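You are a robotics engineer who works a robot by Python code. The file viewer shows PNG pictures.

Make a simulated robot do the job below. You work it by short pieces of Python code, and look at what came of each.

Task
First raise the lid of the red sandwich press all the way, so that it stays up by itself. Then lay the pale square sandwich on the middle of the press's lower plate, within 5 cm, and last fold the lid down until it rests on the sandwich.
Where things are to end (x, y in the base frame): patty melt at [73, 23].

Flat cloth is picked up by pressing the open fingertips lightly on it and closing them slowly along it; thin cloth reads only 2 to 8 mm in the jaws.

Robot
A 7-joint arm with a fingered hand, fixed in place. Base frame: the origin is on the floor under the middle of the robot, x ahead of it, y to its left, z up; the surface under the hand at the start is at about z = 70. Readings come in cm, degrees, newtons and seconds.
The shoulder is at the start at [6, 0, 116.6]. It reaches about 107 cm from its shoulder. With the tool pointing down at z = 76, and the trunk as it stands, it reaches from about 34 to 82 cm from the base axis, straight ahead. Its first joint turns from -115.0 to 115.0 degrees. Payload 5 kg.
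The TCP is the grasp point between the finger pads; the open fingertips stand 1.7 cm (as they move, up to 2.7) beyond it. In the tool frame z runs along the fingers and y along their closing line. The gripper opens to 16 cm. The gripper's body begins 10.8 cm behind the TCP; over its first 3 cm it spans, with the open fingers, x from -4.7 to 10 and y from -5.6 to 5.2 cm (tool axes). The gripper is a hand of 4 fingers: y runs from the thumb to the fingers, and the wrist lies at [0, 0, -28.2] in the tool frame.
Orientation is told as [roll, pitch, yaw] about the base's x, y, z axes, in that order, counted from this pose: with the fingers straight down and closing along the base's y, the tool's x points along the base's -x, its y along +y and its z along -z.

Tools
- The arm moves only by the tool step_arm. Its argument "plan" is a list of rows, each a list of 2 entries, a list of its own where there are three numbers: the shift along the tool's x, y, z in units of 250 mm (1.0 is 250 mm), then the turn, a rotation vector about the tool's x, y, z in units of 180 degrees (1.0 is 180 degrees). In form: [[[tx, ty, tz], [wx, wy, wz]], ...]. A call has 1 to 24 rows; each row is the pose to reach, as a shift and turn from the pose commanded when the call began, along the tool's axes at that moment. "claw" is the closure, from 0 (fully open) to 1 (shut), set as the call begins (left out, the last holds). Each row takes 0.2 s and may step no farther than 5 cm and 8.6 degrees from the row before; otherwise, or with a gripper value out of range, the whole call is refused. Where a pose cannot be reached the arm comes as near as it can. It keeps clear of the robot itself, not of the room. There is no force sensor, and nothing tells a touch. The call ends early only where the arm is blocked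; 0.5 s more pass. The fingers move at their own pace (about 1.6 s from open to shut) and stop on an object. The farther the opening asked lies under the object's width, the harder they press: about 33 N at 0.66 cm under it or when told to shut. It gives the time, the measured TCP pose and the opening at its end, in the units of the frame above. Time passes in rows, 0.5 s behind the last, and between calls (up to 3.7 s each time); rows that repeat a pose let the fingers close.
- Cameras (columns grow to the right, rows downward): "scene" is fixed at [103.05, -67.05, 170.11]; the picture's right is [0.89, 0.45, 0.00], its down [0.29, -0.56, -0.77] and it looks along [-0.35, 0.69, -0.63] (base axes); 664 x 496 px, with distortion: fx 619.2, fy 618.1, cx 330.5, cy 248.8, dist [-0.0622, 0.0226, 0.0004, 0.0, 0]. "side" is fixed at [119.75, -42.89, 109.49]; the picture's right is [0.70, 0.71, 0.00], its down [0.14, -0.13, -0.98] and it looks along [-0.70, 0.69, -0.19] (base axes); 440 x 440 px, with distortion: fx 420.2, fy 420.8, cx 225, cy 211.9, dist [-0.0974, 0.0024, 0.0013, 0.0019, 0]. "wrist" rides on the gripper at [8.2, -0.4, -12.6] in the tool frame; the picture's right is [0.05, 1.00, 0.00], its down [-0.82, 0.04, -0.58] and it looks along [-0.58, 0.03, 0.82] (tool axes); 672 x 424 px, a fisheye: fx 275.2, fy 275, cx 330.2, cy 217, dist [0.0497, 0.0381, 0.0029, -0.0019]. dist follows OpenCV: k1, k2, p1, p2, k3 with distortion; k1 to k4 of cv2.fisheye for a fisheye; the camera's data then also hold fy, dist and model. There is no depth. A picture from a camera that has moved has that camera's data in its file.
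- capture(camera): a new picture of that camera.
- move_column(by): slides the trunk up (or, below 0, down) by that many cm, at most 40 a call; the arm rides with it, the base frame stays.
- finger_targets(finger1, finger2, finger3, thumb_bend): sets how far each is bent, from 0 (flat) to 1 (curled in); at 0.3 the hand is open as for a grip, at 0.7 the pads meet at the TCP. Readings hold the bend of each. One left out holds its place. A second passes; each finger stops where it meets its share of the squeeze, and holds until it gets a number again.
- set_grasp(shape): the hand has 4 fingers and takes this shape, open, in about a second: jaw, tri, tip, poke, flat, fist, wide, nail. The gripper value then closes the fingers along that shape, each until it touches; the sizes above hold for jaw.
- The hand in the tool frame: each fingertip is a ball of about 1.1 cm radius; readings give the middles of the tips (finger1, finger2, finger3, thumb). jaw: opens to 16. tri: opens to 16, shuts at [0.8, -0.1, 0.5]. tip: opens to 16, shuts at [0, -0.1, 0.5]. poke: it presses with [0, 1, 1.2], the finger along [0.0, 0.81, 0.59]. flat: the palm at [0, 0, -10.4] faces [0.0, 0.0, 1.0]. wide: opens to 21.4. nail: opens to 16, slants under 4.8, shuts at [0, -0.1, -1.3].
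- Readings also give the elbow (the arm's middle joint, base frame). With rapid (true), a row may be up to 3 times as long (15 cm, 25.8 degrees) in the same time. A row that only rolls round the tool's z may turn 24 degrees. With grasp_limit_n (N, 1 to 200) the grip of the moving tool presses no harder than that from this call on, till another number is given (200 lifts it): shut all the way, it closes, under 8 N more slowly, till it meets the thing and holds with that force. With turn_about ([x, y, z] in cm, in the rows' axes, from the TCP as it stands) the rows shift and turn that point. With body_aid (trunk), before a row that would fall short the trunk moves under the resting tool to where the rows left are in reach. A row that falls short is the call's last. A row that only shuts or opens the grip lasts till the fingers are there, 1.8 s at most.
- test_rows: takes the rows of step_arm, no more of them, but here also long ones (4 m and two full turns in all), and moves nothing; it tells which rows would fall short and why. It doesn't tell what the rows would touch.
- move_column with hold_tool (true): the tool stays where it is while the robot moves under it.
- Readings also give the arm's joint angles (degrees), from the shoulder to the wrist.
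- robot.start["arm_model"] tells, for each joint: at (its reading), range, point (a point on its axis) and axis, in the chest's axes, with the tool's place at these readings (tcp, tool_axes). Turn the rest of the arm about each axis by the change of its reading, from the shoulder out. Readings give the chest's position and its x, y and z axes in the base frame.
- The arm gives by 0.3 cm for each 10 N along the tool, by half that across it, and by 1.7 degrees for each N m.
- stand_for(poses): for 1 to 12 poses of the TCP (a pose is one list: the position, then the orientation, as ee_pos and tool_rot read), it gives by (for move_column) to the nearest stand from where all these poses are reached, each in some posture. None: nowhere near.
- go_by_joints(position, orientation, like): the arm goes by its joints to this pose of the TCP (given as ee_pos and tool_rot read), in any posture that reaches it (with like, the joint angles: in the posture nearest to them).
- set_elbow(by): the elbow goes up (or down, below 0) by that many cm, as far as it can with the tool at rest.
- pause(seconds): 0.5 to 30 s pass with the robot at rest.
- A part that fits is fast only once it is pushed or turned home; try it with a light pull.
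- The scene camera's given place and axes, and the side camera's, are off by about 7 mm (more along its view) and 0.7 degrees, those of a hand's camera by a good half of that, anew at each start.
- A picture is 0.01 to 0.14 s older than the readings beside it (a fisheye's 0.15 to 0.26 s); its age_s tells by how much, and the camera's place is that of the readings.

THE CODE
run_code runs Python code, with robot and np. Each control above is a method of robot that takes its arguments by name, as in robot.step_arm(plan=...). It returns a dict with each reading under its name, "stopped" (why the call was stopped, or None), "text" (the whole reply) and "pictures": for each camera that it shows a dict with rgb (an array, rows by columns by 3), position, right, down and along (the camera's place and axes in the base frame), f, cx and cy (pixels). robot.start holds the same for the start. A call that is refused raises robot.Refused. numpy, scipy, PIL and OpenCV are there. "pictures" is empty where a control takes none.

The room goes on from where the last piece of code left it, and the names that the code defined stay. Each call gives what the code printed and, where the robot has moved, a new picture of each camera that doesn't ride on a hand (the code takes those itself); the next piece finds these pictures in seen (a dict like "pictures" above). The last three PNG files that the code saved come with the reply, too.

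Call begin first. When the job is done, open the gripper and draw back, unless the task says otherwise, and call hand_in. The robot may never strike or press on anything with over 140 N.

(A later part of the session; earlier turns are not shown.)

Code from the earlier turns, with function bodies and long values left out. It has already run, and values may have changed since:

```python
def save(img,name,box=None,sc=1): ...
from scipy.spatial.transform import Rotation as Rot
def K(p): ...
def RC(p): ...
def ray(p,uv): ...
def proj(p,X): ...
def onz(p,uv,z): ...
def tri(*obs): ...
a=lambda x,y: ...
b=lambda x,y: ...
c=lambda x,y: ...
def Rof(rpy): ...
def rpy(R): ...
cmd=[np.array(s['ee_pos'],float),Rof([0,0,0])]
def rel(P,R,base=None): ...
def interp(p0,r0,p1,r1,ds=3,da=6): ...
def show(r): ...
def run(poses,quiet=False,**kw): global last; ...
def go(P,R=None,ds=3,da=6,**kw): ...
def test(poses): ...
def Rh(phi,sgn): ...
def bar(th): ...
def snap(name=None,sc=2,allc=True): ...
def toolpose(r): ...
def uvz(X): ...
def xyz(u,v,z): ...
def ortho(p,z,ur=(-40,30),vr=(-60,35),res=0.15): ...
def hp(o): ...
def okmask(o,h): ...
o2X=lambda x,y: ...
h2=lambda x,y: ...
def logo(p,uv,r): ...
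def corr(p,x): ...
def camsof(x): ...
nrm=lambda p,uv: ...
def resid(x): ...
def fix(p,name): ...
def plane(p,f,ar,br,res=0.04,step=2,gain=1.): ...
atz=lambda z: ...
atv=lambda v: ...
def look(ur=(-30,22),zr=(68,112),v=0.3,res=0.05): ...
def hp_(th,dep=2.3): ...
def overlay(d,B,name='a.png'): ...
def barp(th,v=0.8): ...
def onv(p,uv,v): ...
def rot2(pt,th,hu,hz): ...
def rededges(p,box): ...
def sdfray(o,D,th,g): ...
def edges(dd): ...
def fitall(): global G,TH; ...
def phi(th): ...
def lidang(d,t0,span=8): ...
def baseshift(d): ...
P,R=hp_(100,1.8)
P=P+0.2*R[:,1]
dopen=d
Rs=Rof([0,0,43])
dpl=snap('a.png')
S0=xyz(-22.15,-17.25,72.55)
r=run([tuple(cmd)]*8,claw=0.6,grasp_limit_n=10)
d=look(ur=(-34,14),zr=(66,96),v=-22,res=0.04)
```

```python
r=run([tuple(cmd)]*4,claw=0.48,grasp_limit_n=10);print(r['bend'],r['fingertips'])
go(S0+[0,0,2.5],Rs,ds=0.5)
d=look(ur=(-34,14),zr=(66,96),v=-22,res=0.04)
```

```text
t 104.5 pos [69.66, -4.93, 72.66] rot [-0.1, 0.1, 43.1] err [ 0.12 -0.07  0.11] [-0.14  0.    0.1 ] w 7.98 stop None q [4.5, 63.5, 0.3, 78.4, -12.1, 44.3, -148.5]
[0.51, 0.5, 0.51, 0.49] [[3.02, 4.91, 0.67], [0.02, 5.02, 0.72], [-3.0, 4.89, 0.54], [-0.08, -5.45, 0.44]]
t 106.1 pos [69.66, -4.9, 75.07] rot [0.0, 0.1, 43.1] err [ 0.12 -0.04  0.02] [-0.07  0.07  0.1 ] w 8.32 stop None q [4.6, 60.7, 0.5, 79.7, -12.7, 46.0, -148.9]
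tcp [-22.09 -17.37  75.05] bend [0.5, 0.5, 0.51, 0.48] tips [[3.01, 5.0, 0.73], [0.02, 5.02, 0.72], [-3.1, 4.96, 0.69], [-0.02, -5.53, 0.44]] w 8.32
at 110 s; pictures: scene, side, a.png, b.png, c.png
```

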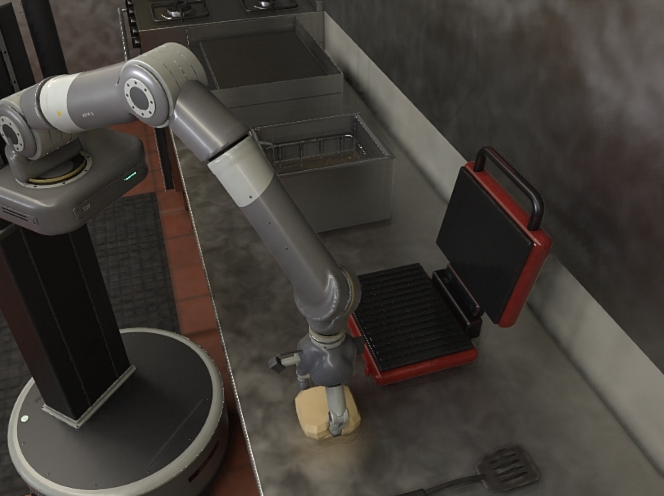

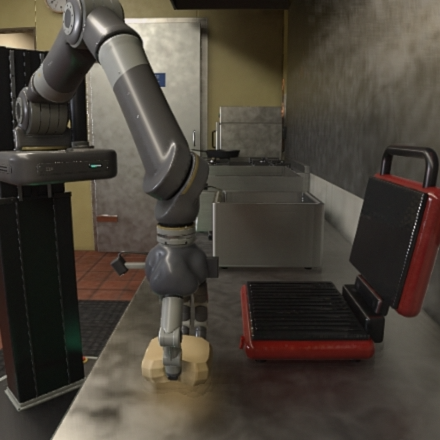

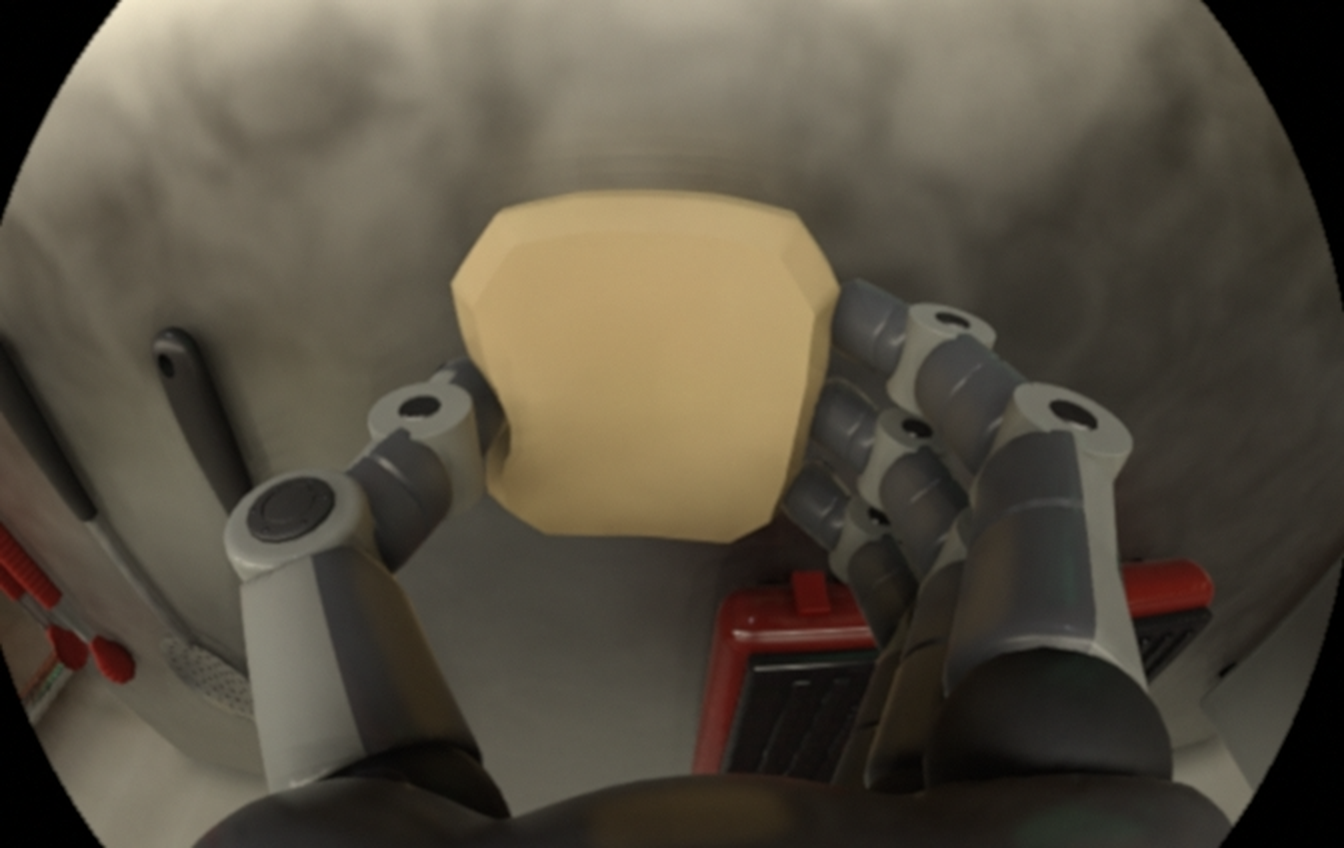

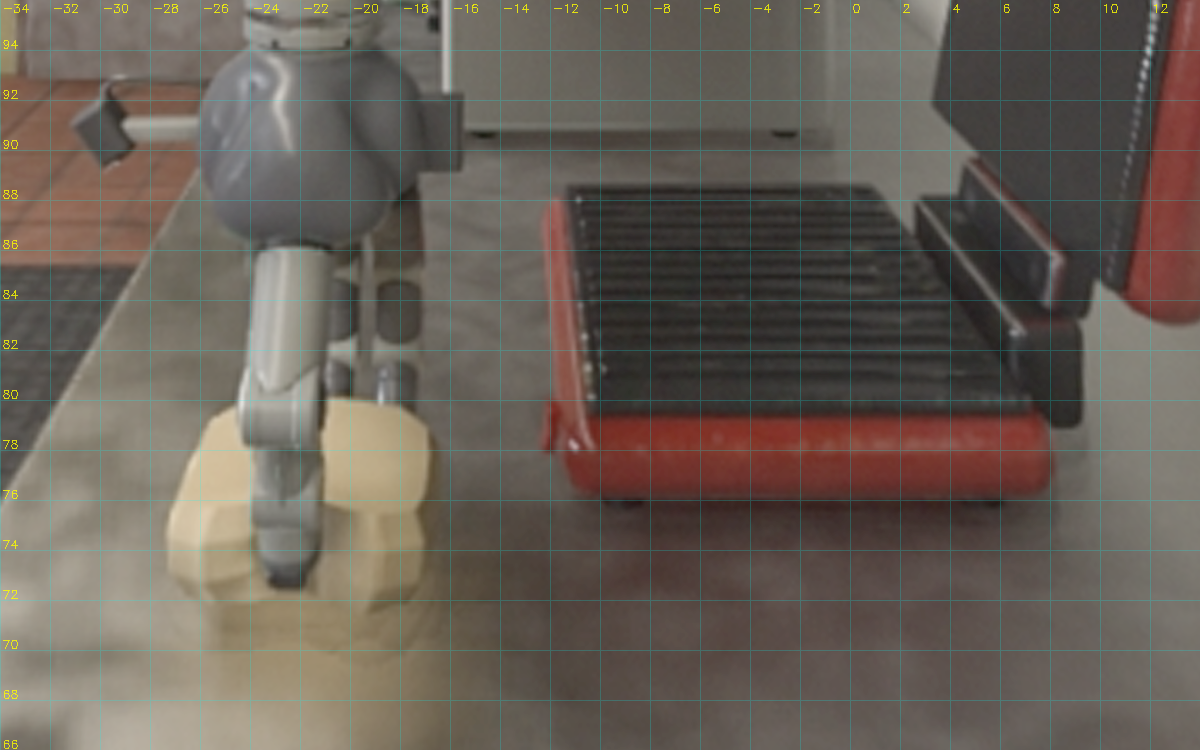

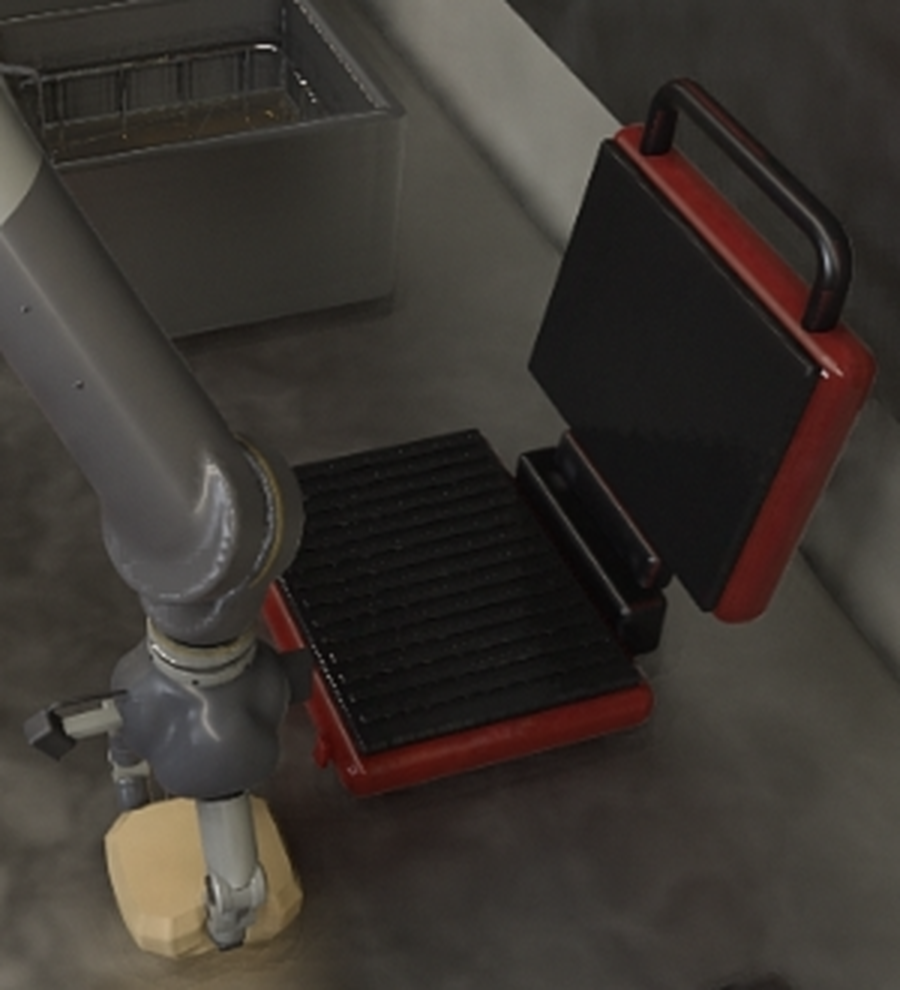

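```python
def smooth(p0,r0,p1,r1,n):
    rv=Rot.from_matrix(r0.T@r1).as_rotvec()
    return [(p0+(p1-p0)*k,r0@Rot.from_rotvec(rv*k).as_matrix()) for k in (1-np.cos(np.pi*np.arange(1,n+1)/n))/2]
Rp=Rof([0,0,45]);A1=xyz(-22.15,-17.25,82.5);A2=xyz(0,0.4,82.5)
run(smooth(cmd[0],cmd[1],A1,Rs,7)+smooth(A1,Rs,A2,Rp,17))
run(smooth(A2,Rp,xyz(0,0.4,78.5),Rp,7))
d=look(ur=(-20,22),zr=(68,98),v=-4.5,res=0.035)
```

```text
t 115.2 pos [72.79, 23.38, 82.51] rot [-0.2, 0.0, 45.0] err [0.07 0.1  0.01] [-0.14 -0.14 -0.  ] w 8.32 stop None q [-19.1, 62.7, 0.4, 62.2, -18.0, 64.5, -133.0]
t 117.2 pos [72.84, 23.41, 78.73] rot [-0.1, -0.1, 45.0] err [0.12 0.13 0.23] [-0.   -0.14 -0.  ] w 8.36 stop None q [-19.5, 66.3, -0.4, 60.9, -16.2, 61.7, -132.6]
tcp [ 0.17  0.4  78.74] bend [0.5, 0.5, 0.51, 0.48] tips [[3.01, 5.0, 0.73], [0.02, 5.02, 0.72], [-2.96, 4.91, 0.55], [0.01, -5.65, 0.47]] w 8.35
at 118 s; pictures: scene, side, a.png, b.png, c.png
```

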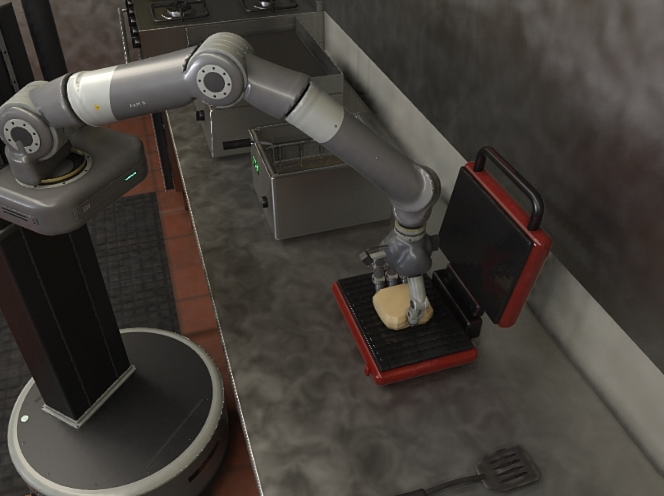

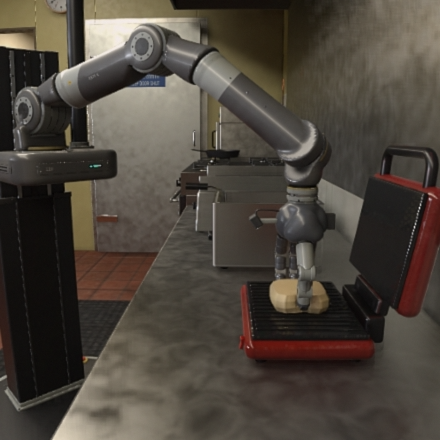

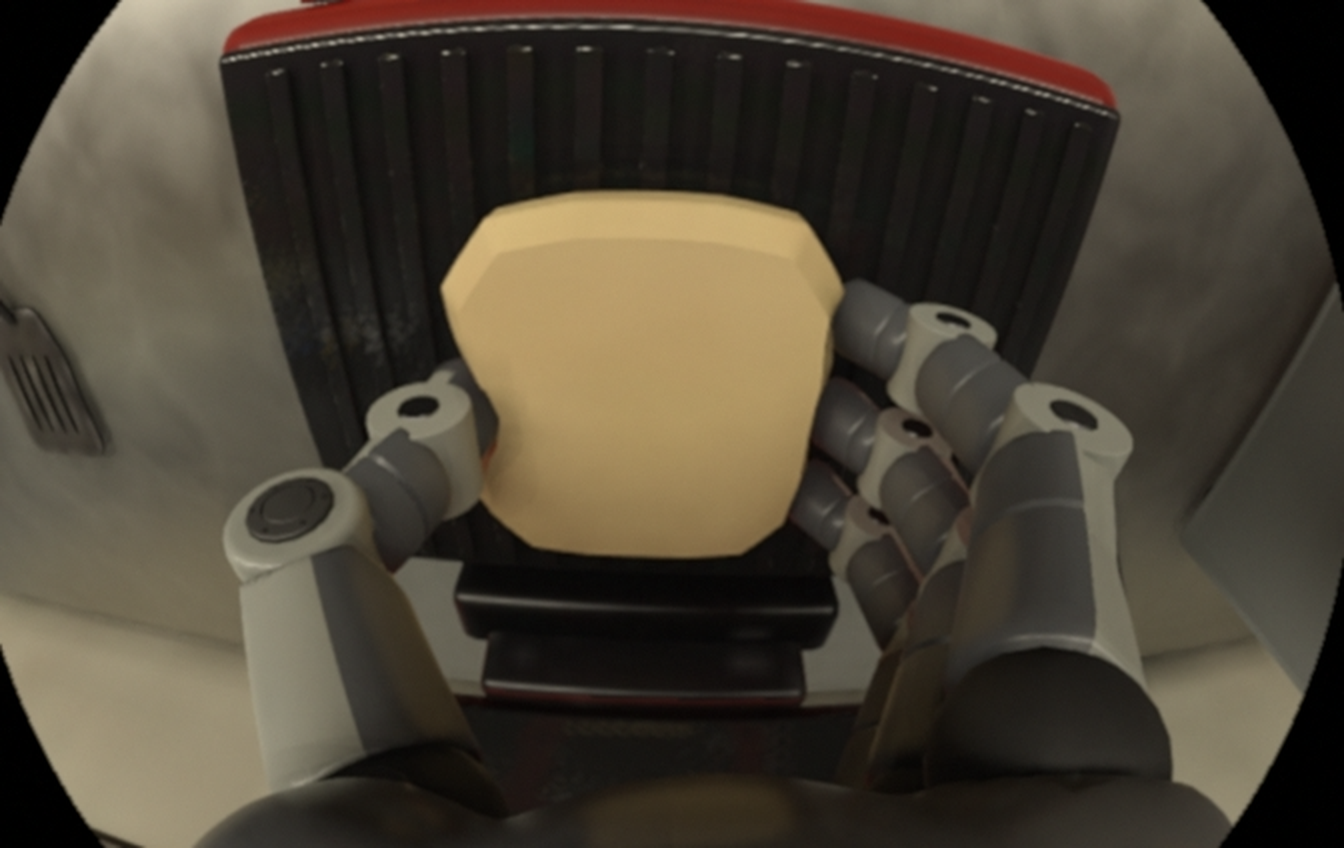

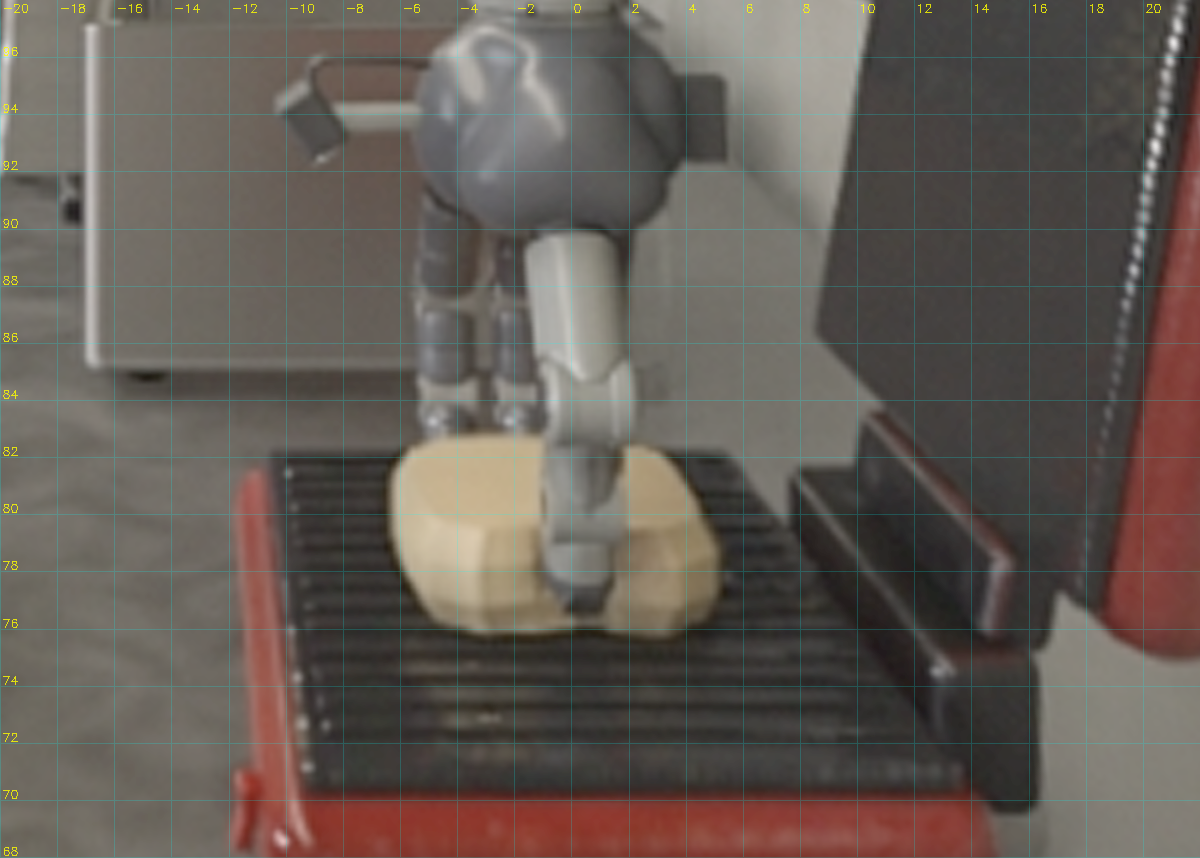

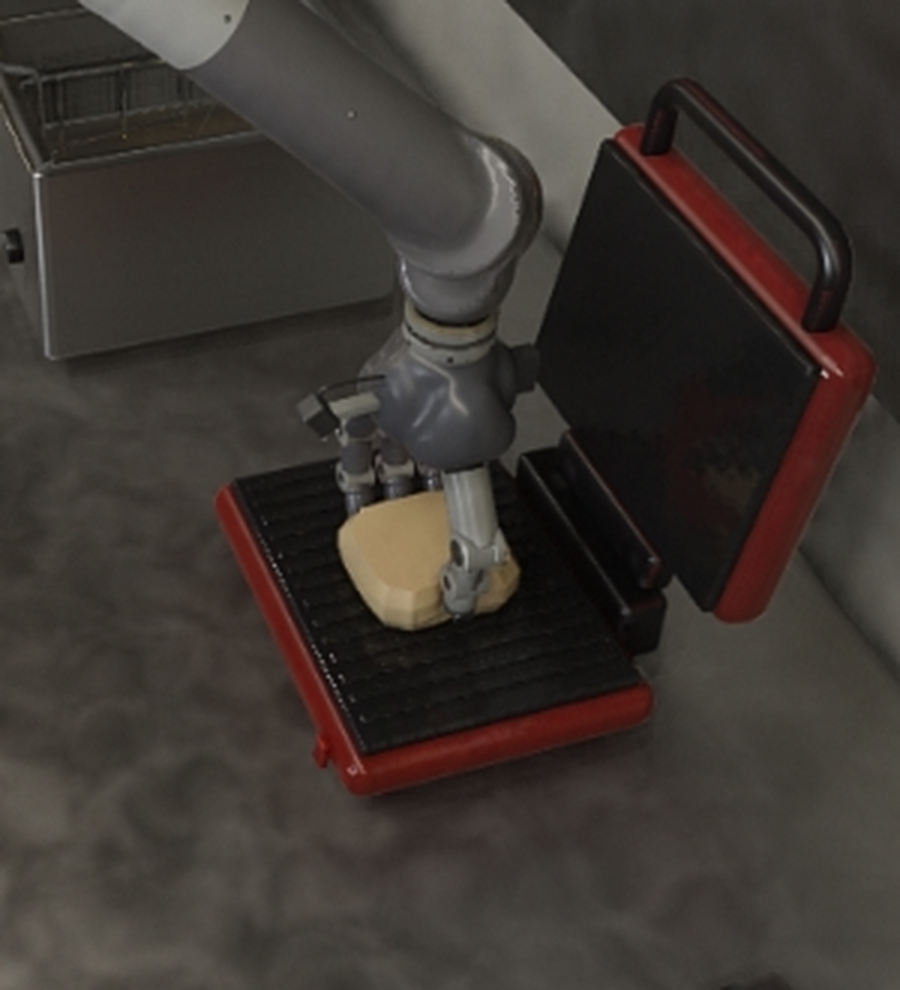

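```python
run([tuple(cmd)]*4,claw=0.33,quiet=True)
r=run([tuple(cmd)]*5,claw=0.12);print(r['fingertips'])
go(xyz(0,0.4,86),Rp,ds=1.2)
go(xyz(-5,0.4,96),Rp,ds=2.5)
d=look(ur=(-20,22),zr=(68,98),v=-4.5,res=0.035)
save(np.hstack([plane(fix(d[n],n),atz(79.6),(-14,16),(-17,17),0.05,gain=1.3) for n in('wrist','scene','side')]),'c.png')
print(lidang(d,100),baseshift(d))
```

```text
t 121.9 pos [72.74, 23.4, 78.62] rot [-0.2, 0.0, 45.0] err [0.02 0.12 0.12] [-0.14 -0.14 -0.  ] w 14.1 stop None q [-19.5, 66.5, -0.4, 60.8, -16.2, 61.7, -132.5]
[[3.04, 8.06, 0.67], [0.0, 8.07, 0.58], [-2.97, 7.99, 0.68], [0.0, -8.32, 0.43]]
t 123.8 pos [72.78, 23.22, 85.93] rot [-0.2, 0.0, 45.0] err [ 0.06 -0.06 -0.07] [-0.14 -0.14 -0.  ] w 14.1 stop None q [-19.3, 59.4, -0.2, 63.1, -18.3, 67.4, -134.3]
t 125.2 pos [69.09, 19.82, 96.0] rot [-0.2, -0.1, 45.0] err [-0.09  0.07  0.  ] [-0.07 -0.21 -0.  ] w 14.1 stop None q [-18.1, 44.8, -1.1, 74.9, -18.6, 70.6, -137.7]
tcp [-5.04  0.53 96.04] bend [0.35, 0.35, 0.35, 0.35] tips [[3.04, 8.06, 0.67], [0.0, 8.07, 0.58], [-2.97, 7.99, 0.68], [0.0, -8.32, 0.43]] w 14.1
(np.float64(99.95), 0.094, 205) (0, 0, 1.0)
at 126 s; pictures: scene, side, a.png, b.png, c.png
```

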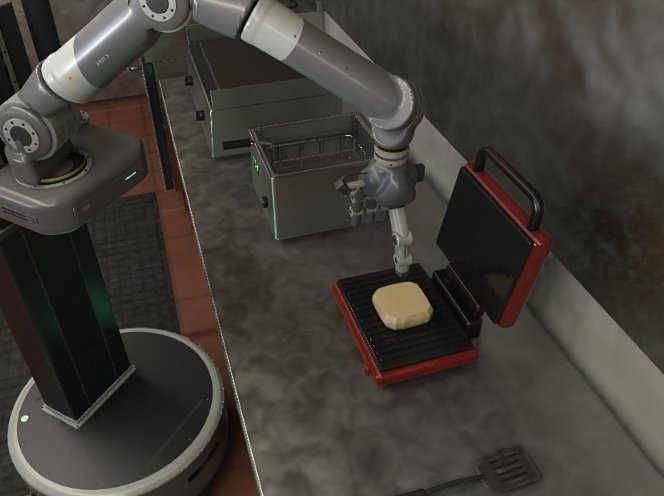

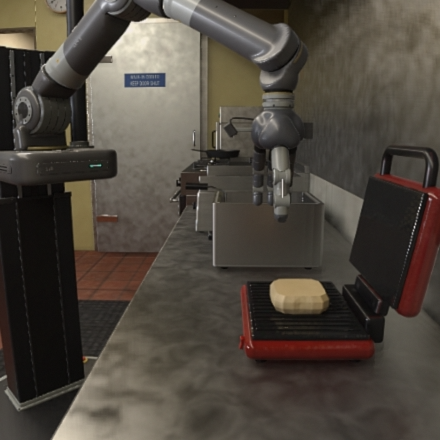

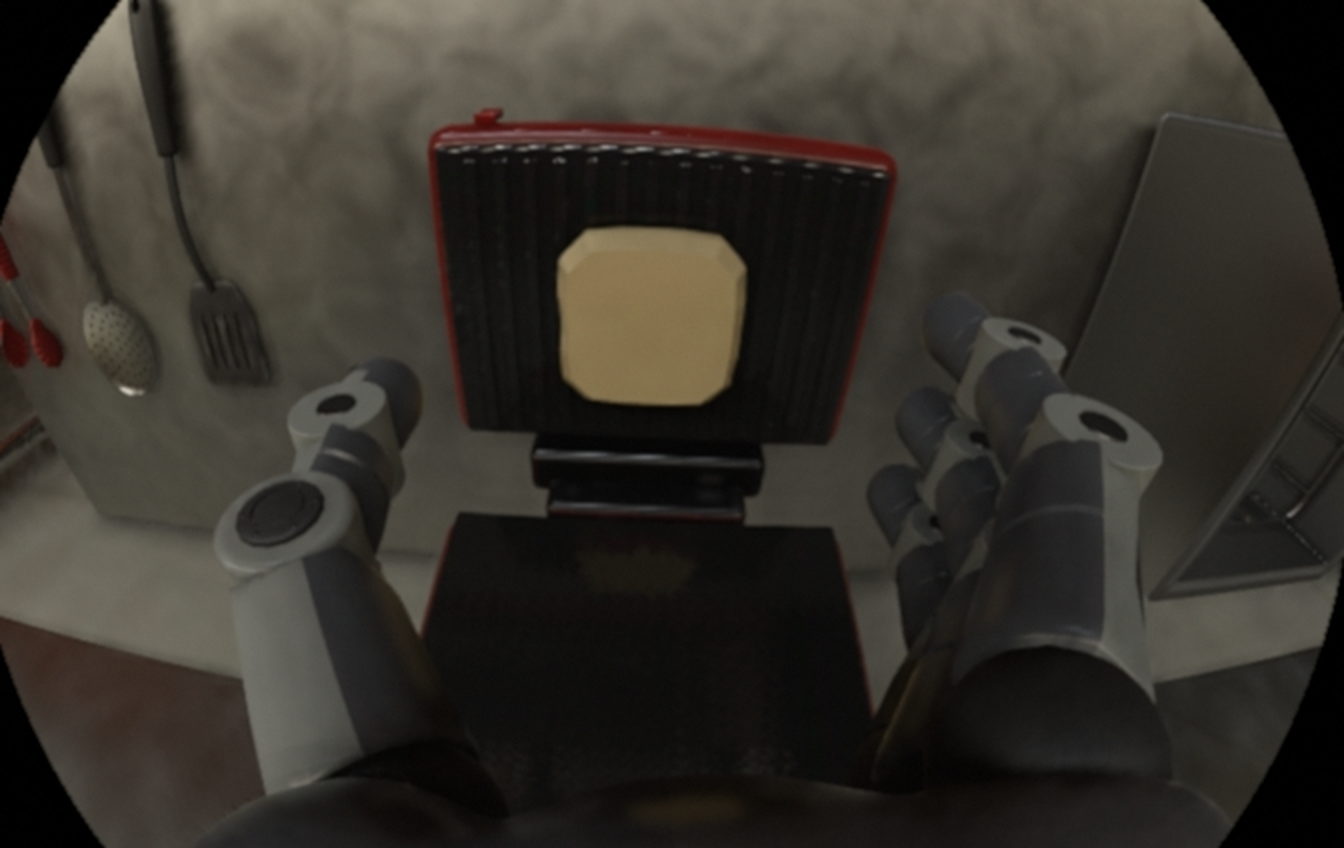

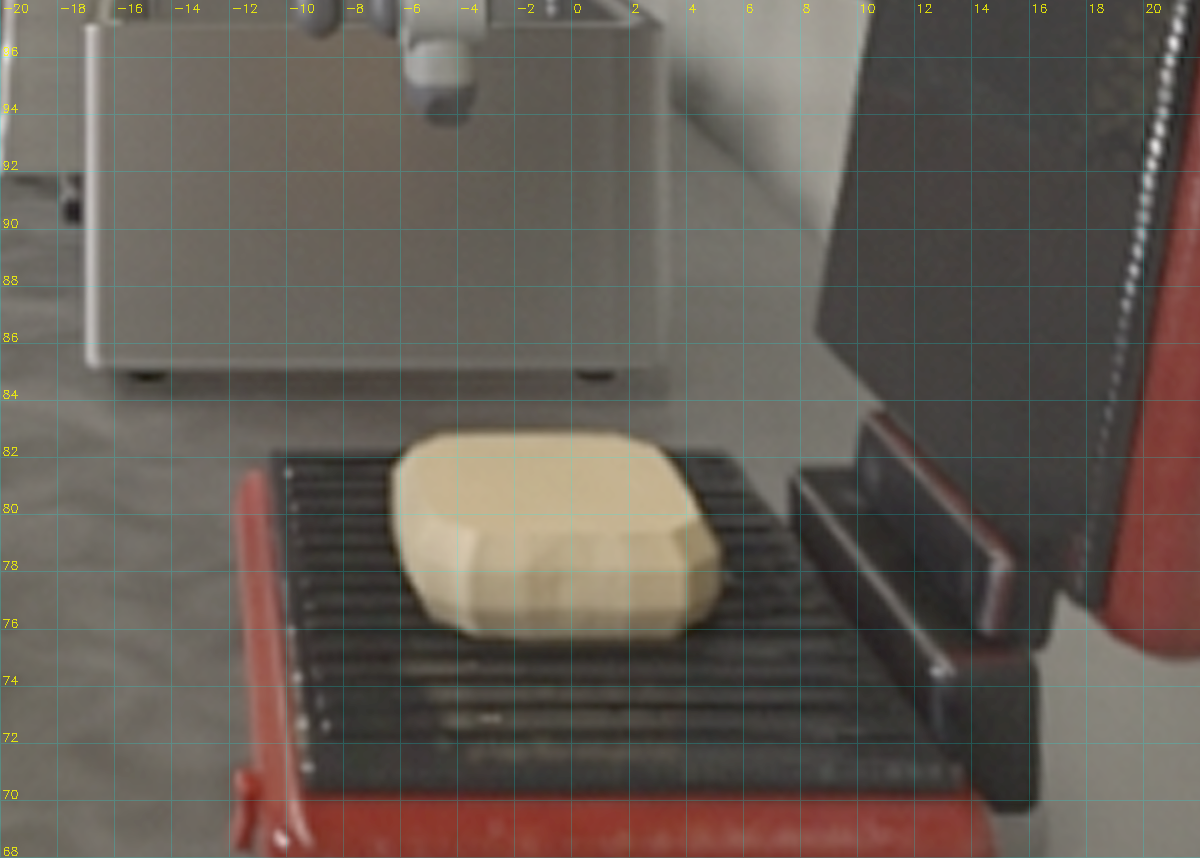

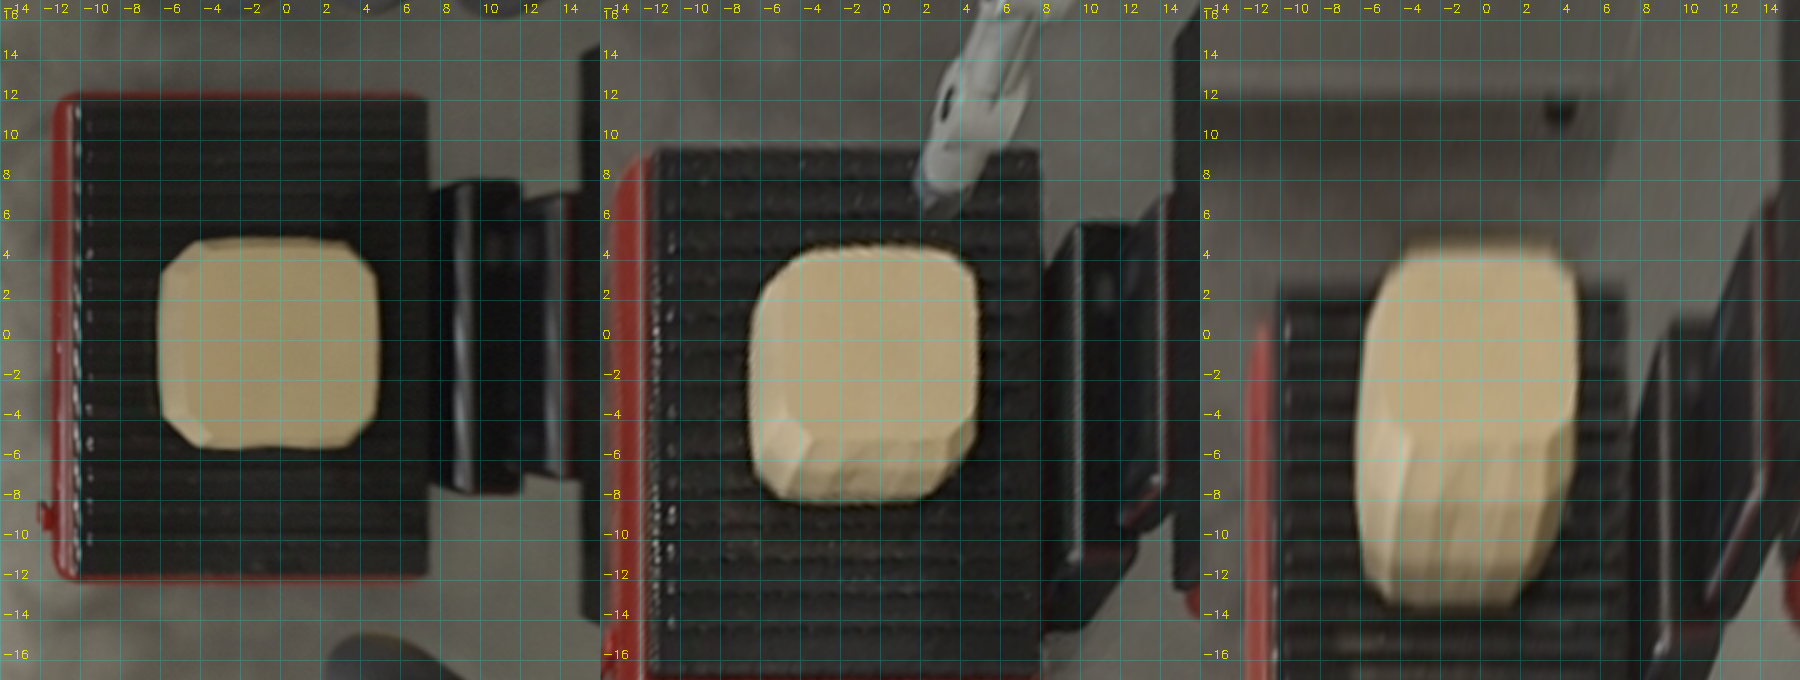

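```python
go(xyz(-8,0,108),Rh(90,1),claw=0.8,grasp_limit_n=200)
P,R=hp_(100,1.8); P=P+0.2*R[:,1]
go(P-14*R[:,2],R)
go(P-5*R[:,2],R,ds=1.5)
d=look(ur=(-20,32),zr=(68,120),v=0.8);overlay(d,barp(100));print(d['r']['elbow'])
```

```text
t 129.6 pos [67.51, 17.26, 107.96] rot [0.0, 0.0, -44.9] err [ 0.17 -0.08 -0.04] [-0.   0.   0.1] w 3.11 stop None q [-29.6, 36.4, -22.1, 73.9, -11.4, 85.6, -62.6]
t 131.7 pos [80.71, 32.03, 116.14] rot [42.4, -0.1, -44.9] err [-0.02  0.17  0.16] [-0.21  0.07  0.1 ] w 3.09 stop None q [-22.4, 35.3, -9.2, 72.7, 27.4, 46.1, -64.0]
t 133.3 pos [85.18, 36.22, 109.43] rot [42.6, -0.1, -44.8] err [0.15 0.05 0.07] [-0.07 -0.07  0.2 ] w 3.09 stop None q [-23.4, 47.1, -8.2, 62.0, 28.2, 43.4, -61.2]
tcp [ 17.94   0.74 109.44] bend [0.62, 0.62, 0.62, 0.62] tips [[3.04, 2.73, 0.63], [0.03, 2.64, 0.56], [-3.03, 2.56, 0.68], [-0.03, -2.74, 0.44]] w 3.09
[34.74, 11.86, 139.19]
at 134 s; pictures: scene, side, b.png, c.png, a.png
```

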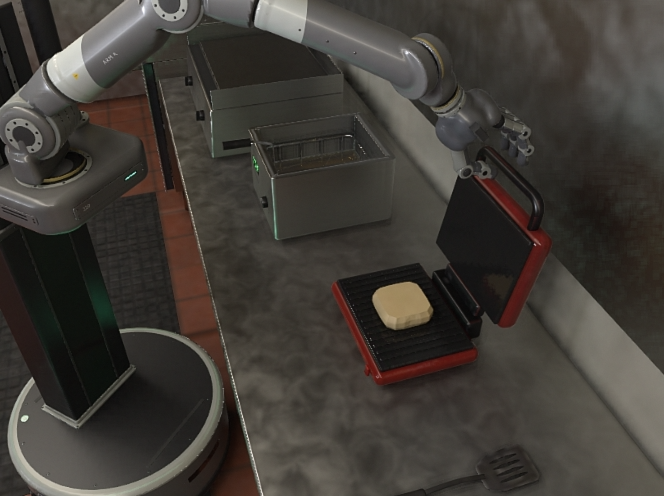

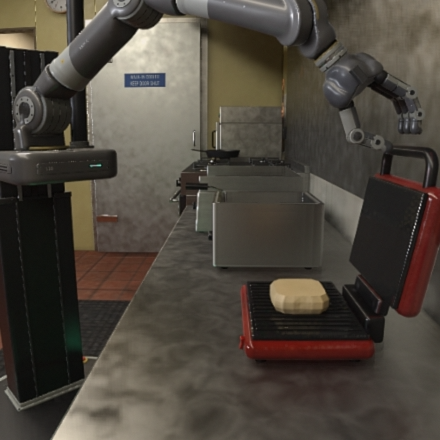

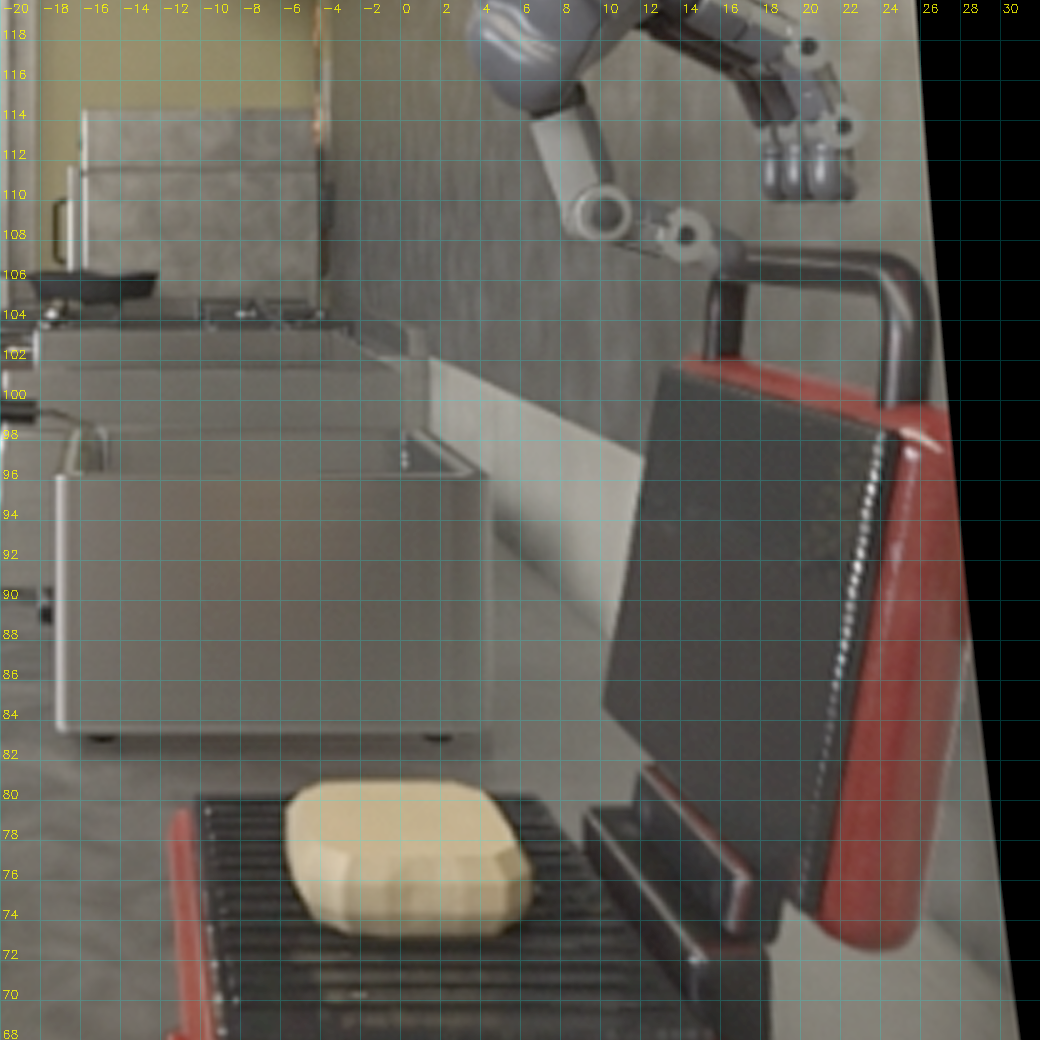

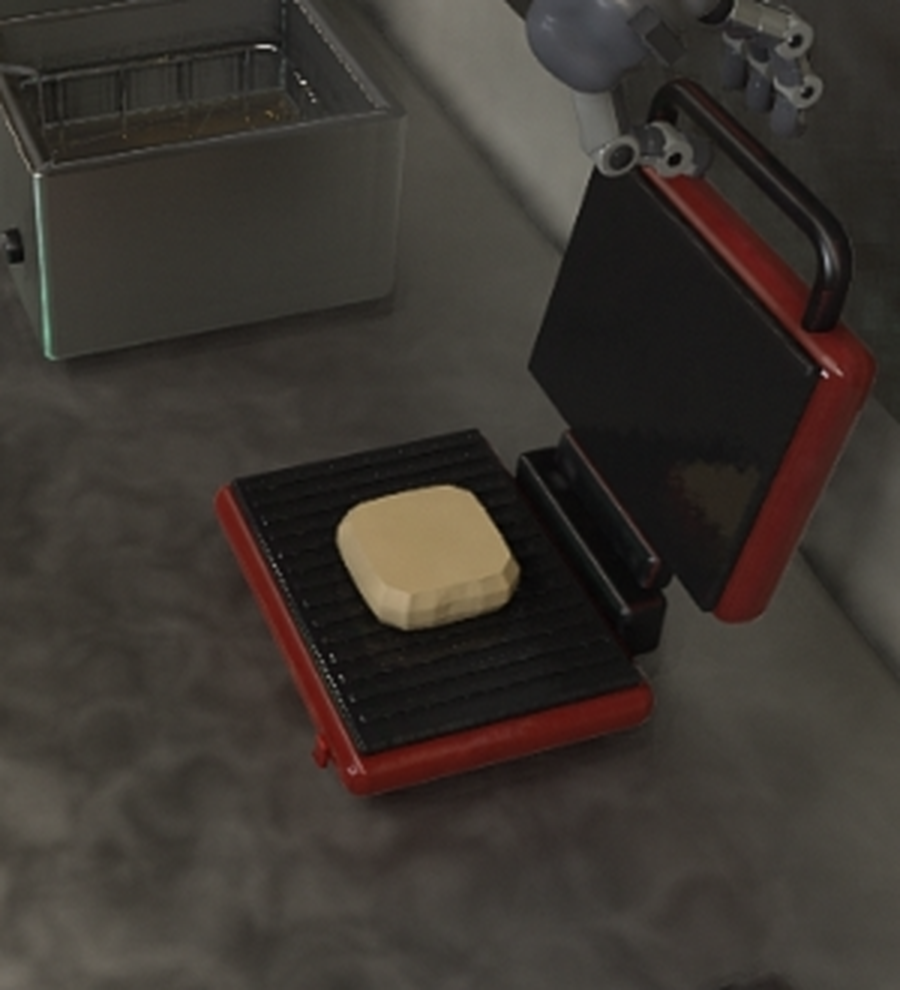

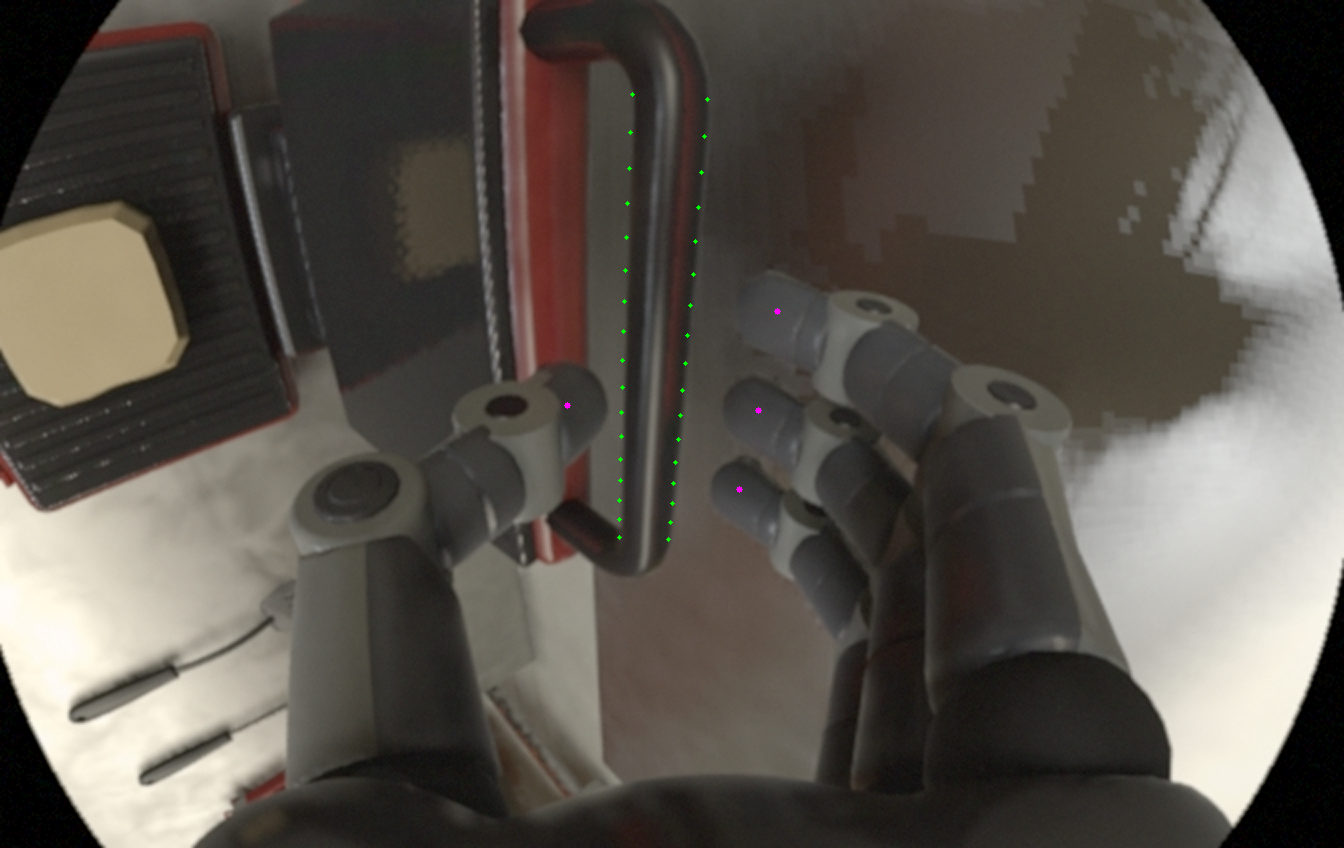

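```python
go(P-0.1*R[:,1],R,ds=0.6)
run([tuple(cmd)]*3,claw=0.9,quiet=True)
r=run([hp_(100,2.2)]*3,claw=0.97); print(r['bend'],r['fingertips'])
test([hp_(t) for t in range(100,-1,-5)])
r=run([hp_(t,2.3) for t in np.arange(99,64.9,-1)])
d=look(ur=(-20,32),zr=(68,120),v=-13.8);an=lidang(d,65);overlay(d,barp(an[0]));print(an,baseshift(d))
```

```text
t 136.5 pos [87.52, 38.53, 105.59] rot [42.6, -0.1, -44.9] err [ 0.14  0.02 -0.02] [-0.07 -0.07  0.1 ] w 3.09 stop None q [-24.0, 54.9, -8.4, 53.4, 27.6, 43.4, -58.9]
t 139.0 pos [87.63, 38.7, 105.05] rot [42.6, 0.0, -45.0] err [ 0.11  0.05 -0.2 ] [-0.  0. -0.] w 0.45 stop None q [-24.0, 55.5, -8.2, 53.1, 27.7, 43.1, -58.9]
[0.71, 0.7, 0.71, 0.71] [[3.06, 0.77, 0.36], [-0.03, 1.09, 0.5], [-3.03, 0.83, 0.43], [-0.1, -0.99, 0.21]]
every row is in reach
fingertips at the last pose, as now bent (base frame): [[60.5, 15.8, 77.6], [62.8, 13.9, 77.7], [64.7, 11.6, 77.6], [61.7, 12.8, 76.4]]
t 146.7 pos [74.93, 26.11, 103.65] rot [44.6, 0.0, -45.0] err [0.04 0.09 0.07] [-0.07  0.07 -0.  ] w 0.54 stop None q [-3.3, 32.6, 12.1, 98.7, 52.4, 22.5, -90.3]
tcp [  3.59   0.83 103.67] bend [0.69, 0.69, 0.69, 0.69] tips [[2.94, 1.33, 0.59], [0.05, 1.39, 0.62], [-3.02, 1.34, 0.6], [-0.05, -1.44, 0.46]] w 0.56
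(np.float64(64.16), 0.099, 162) (0, 0, 1.0)
at 148 s; pictures: scene, side, b.png, c.png, a.png
```

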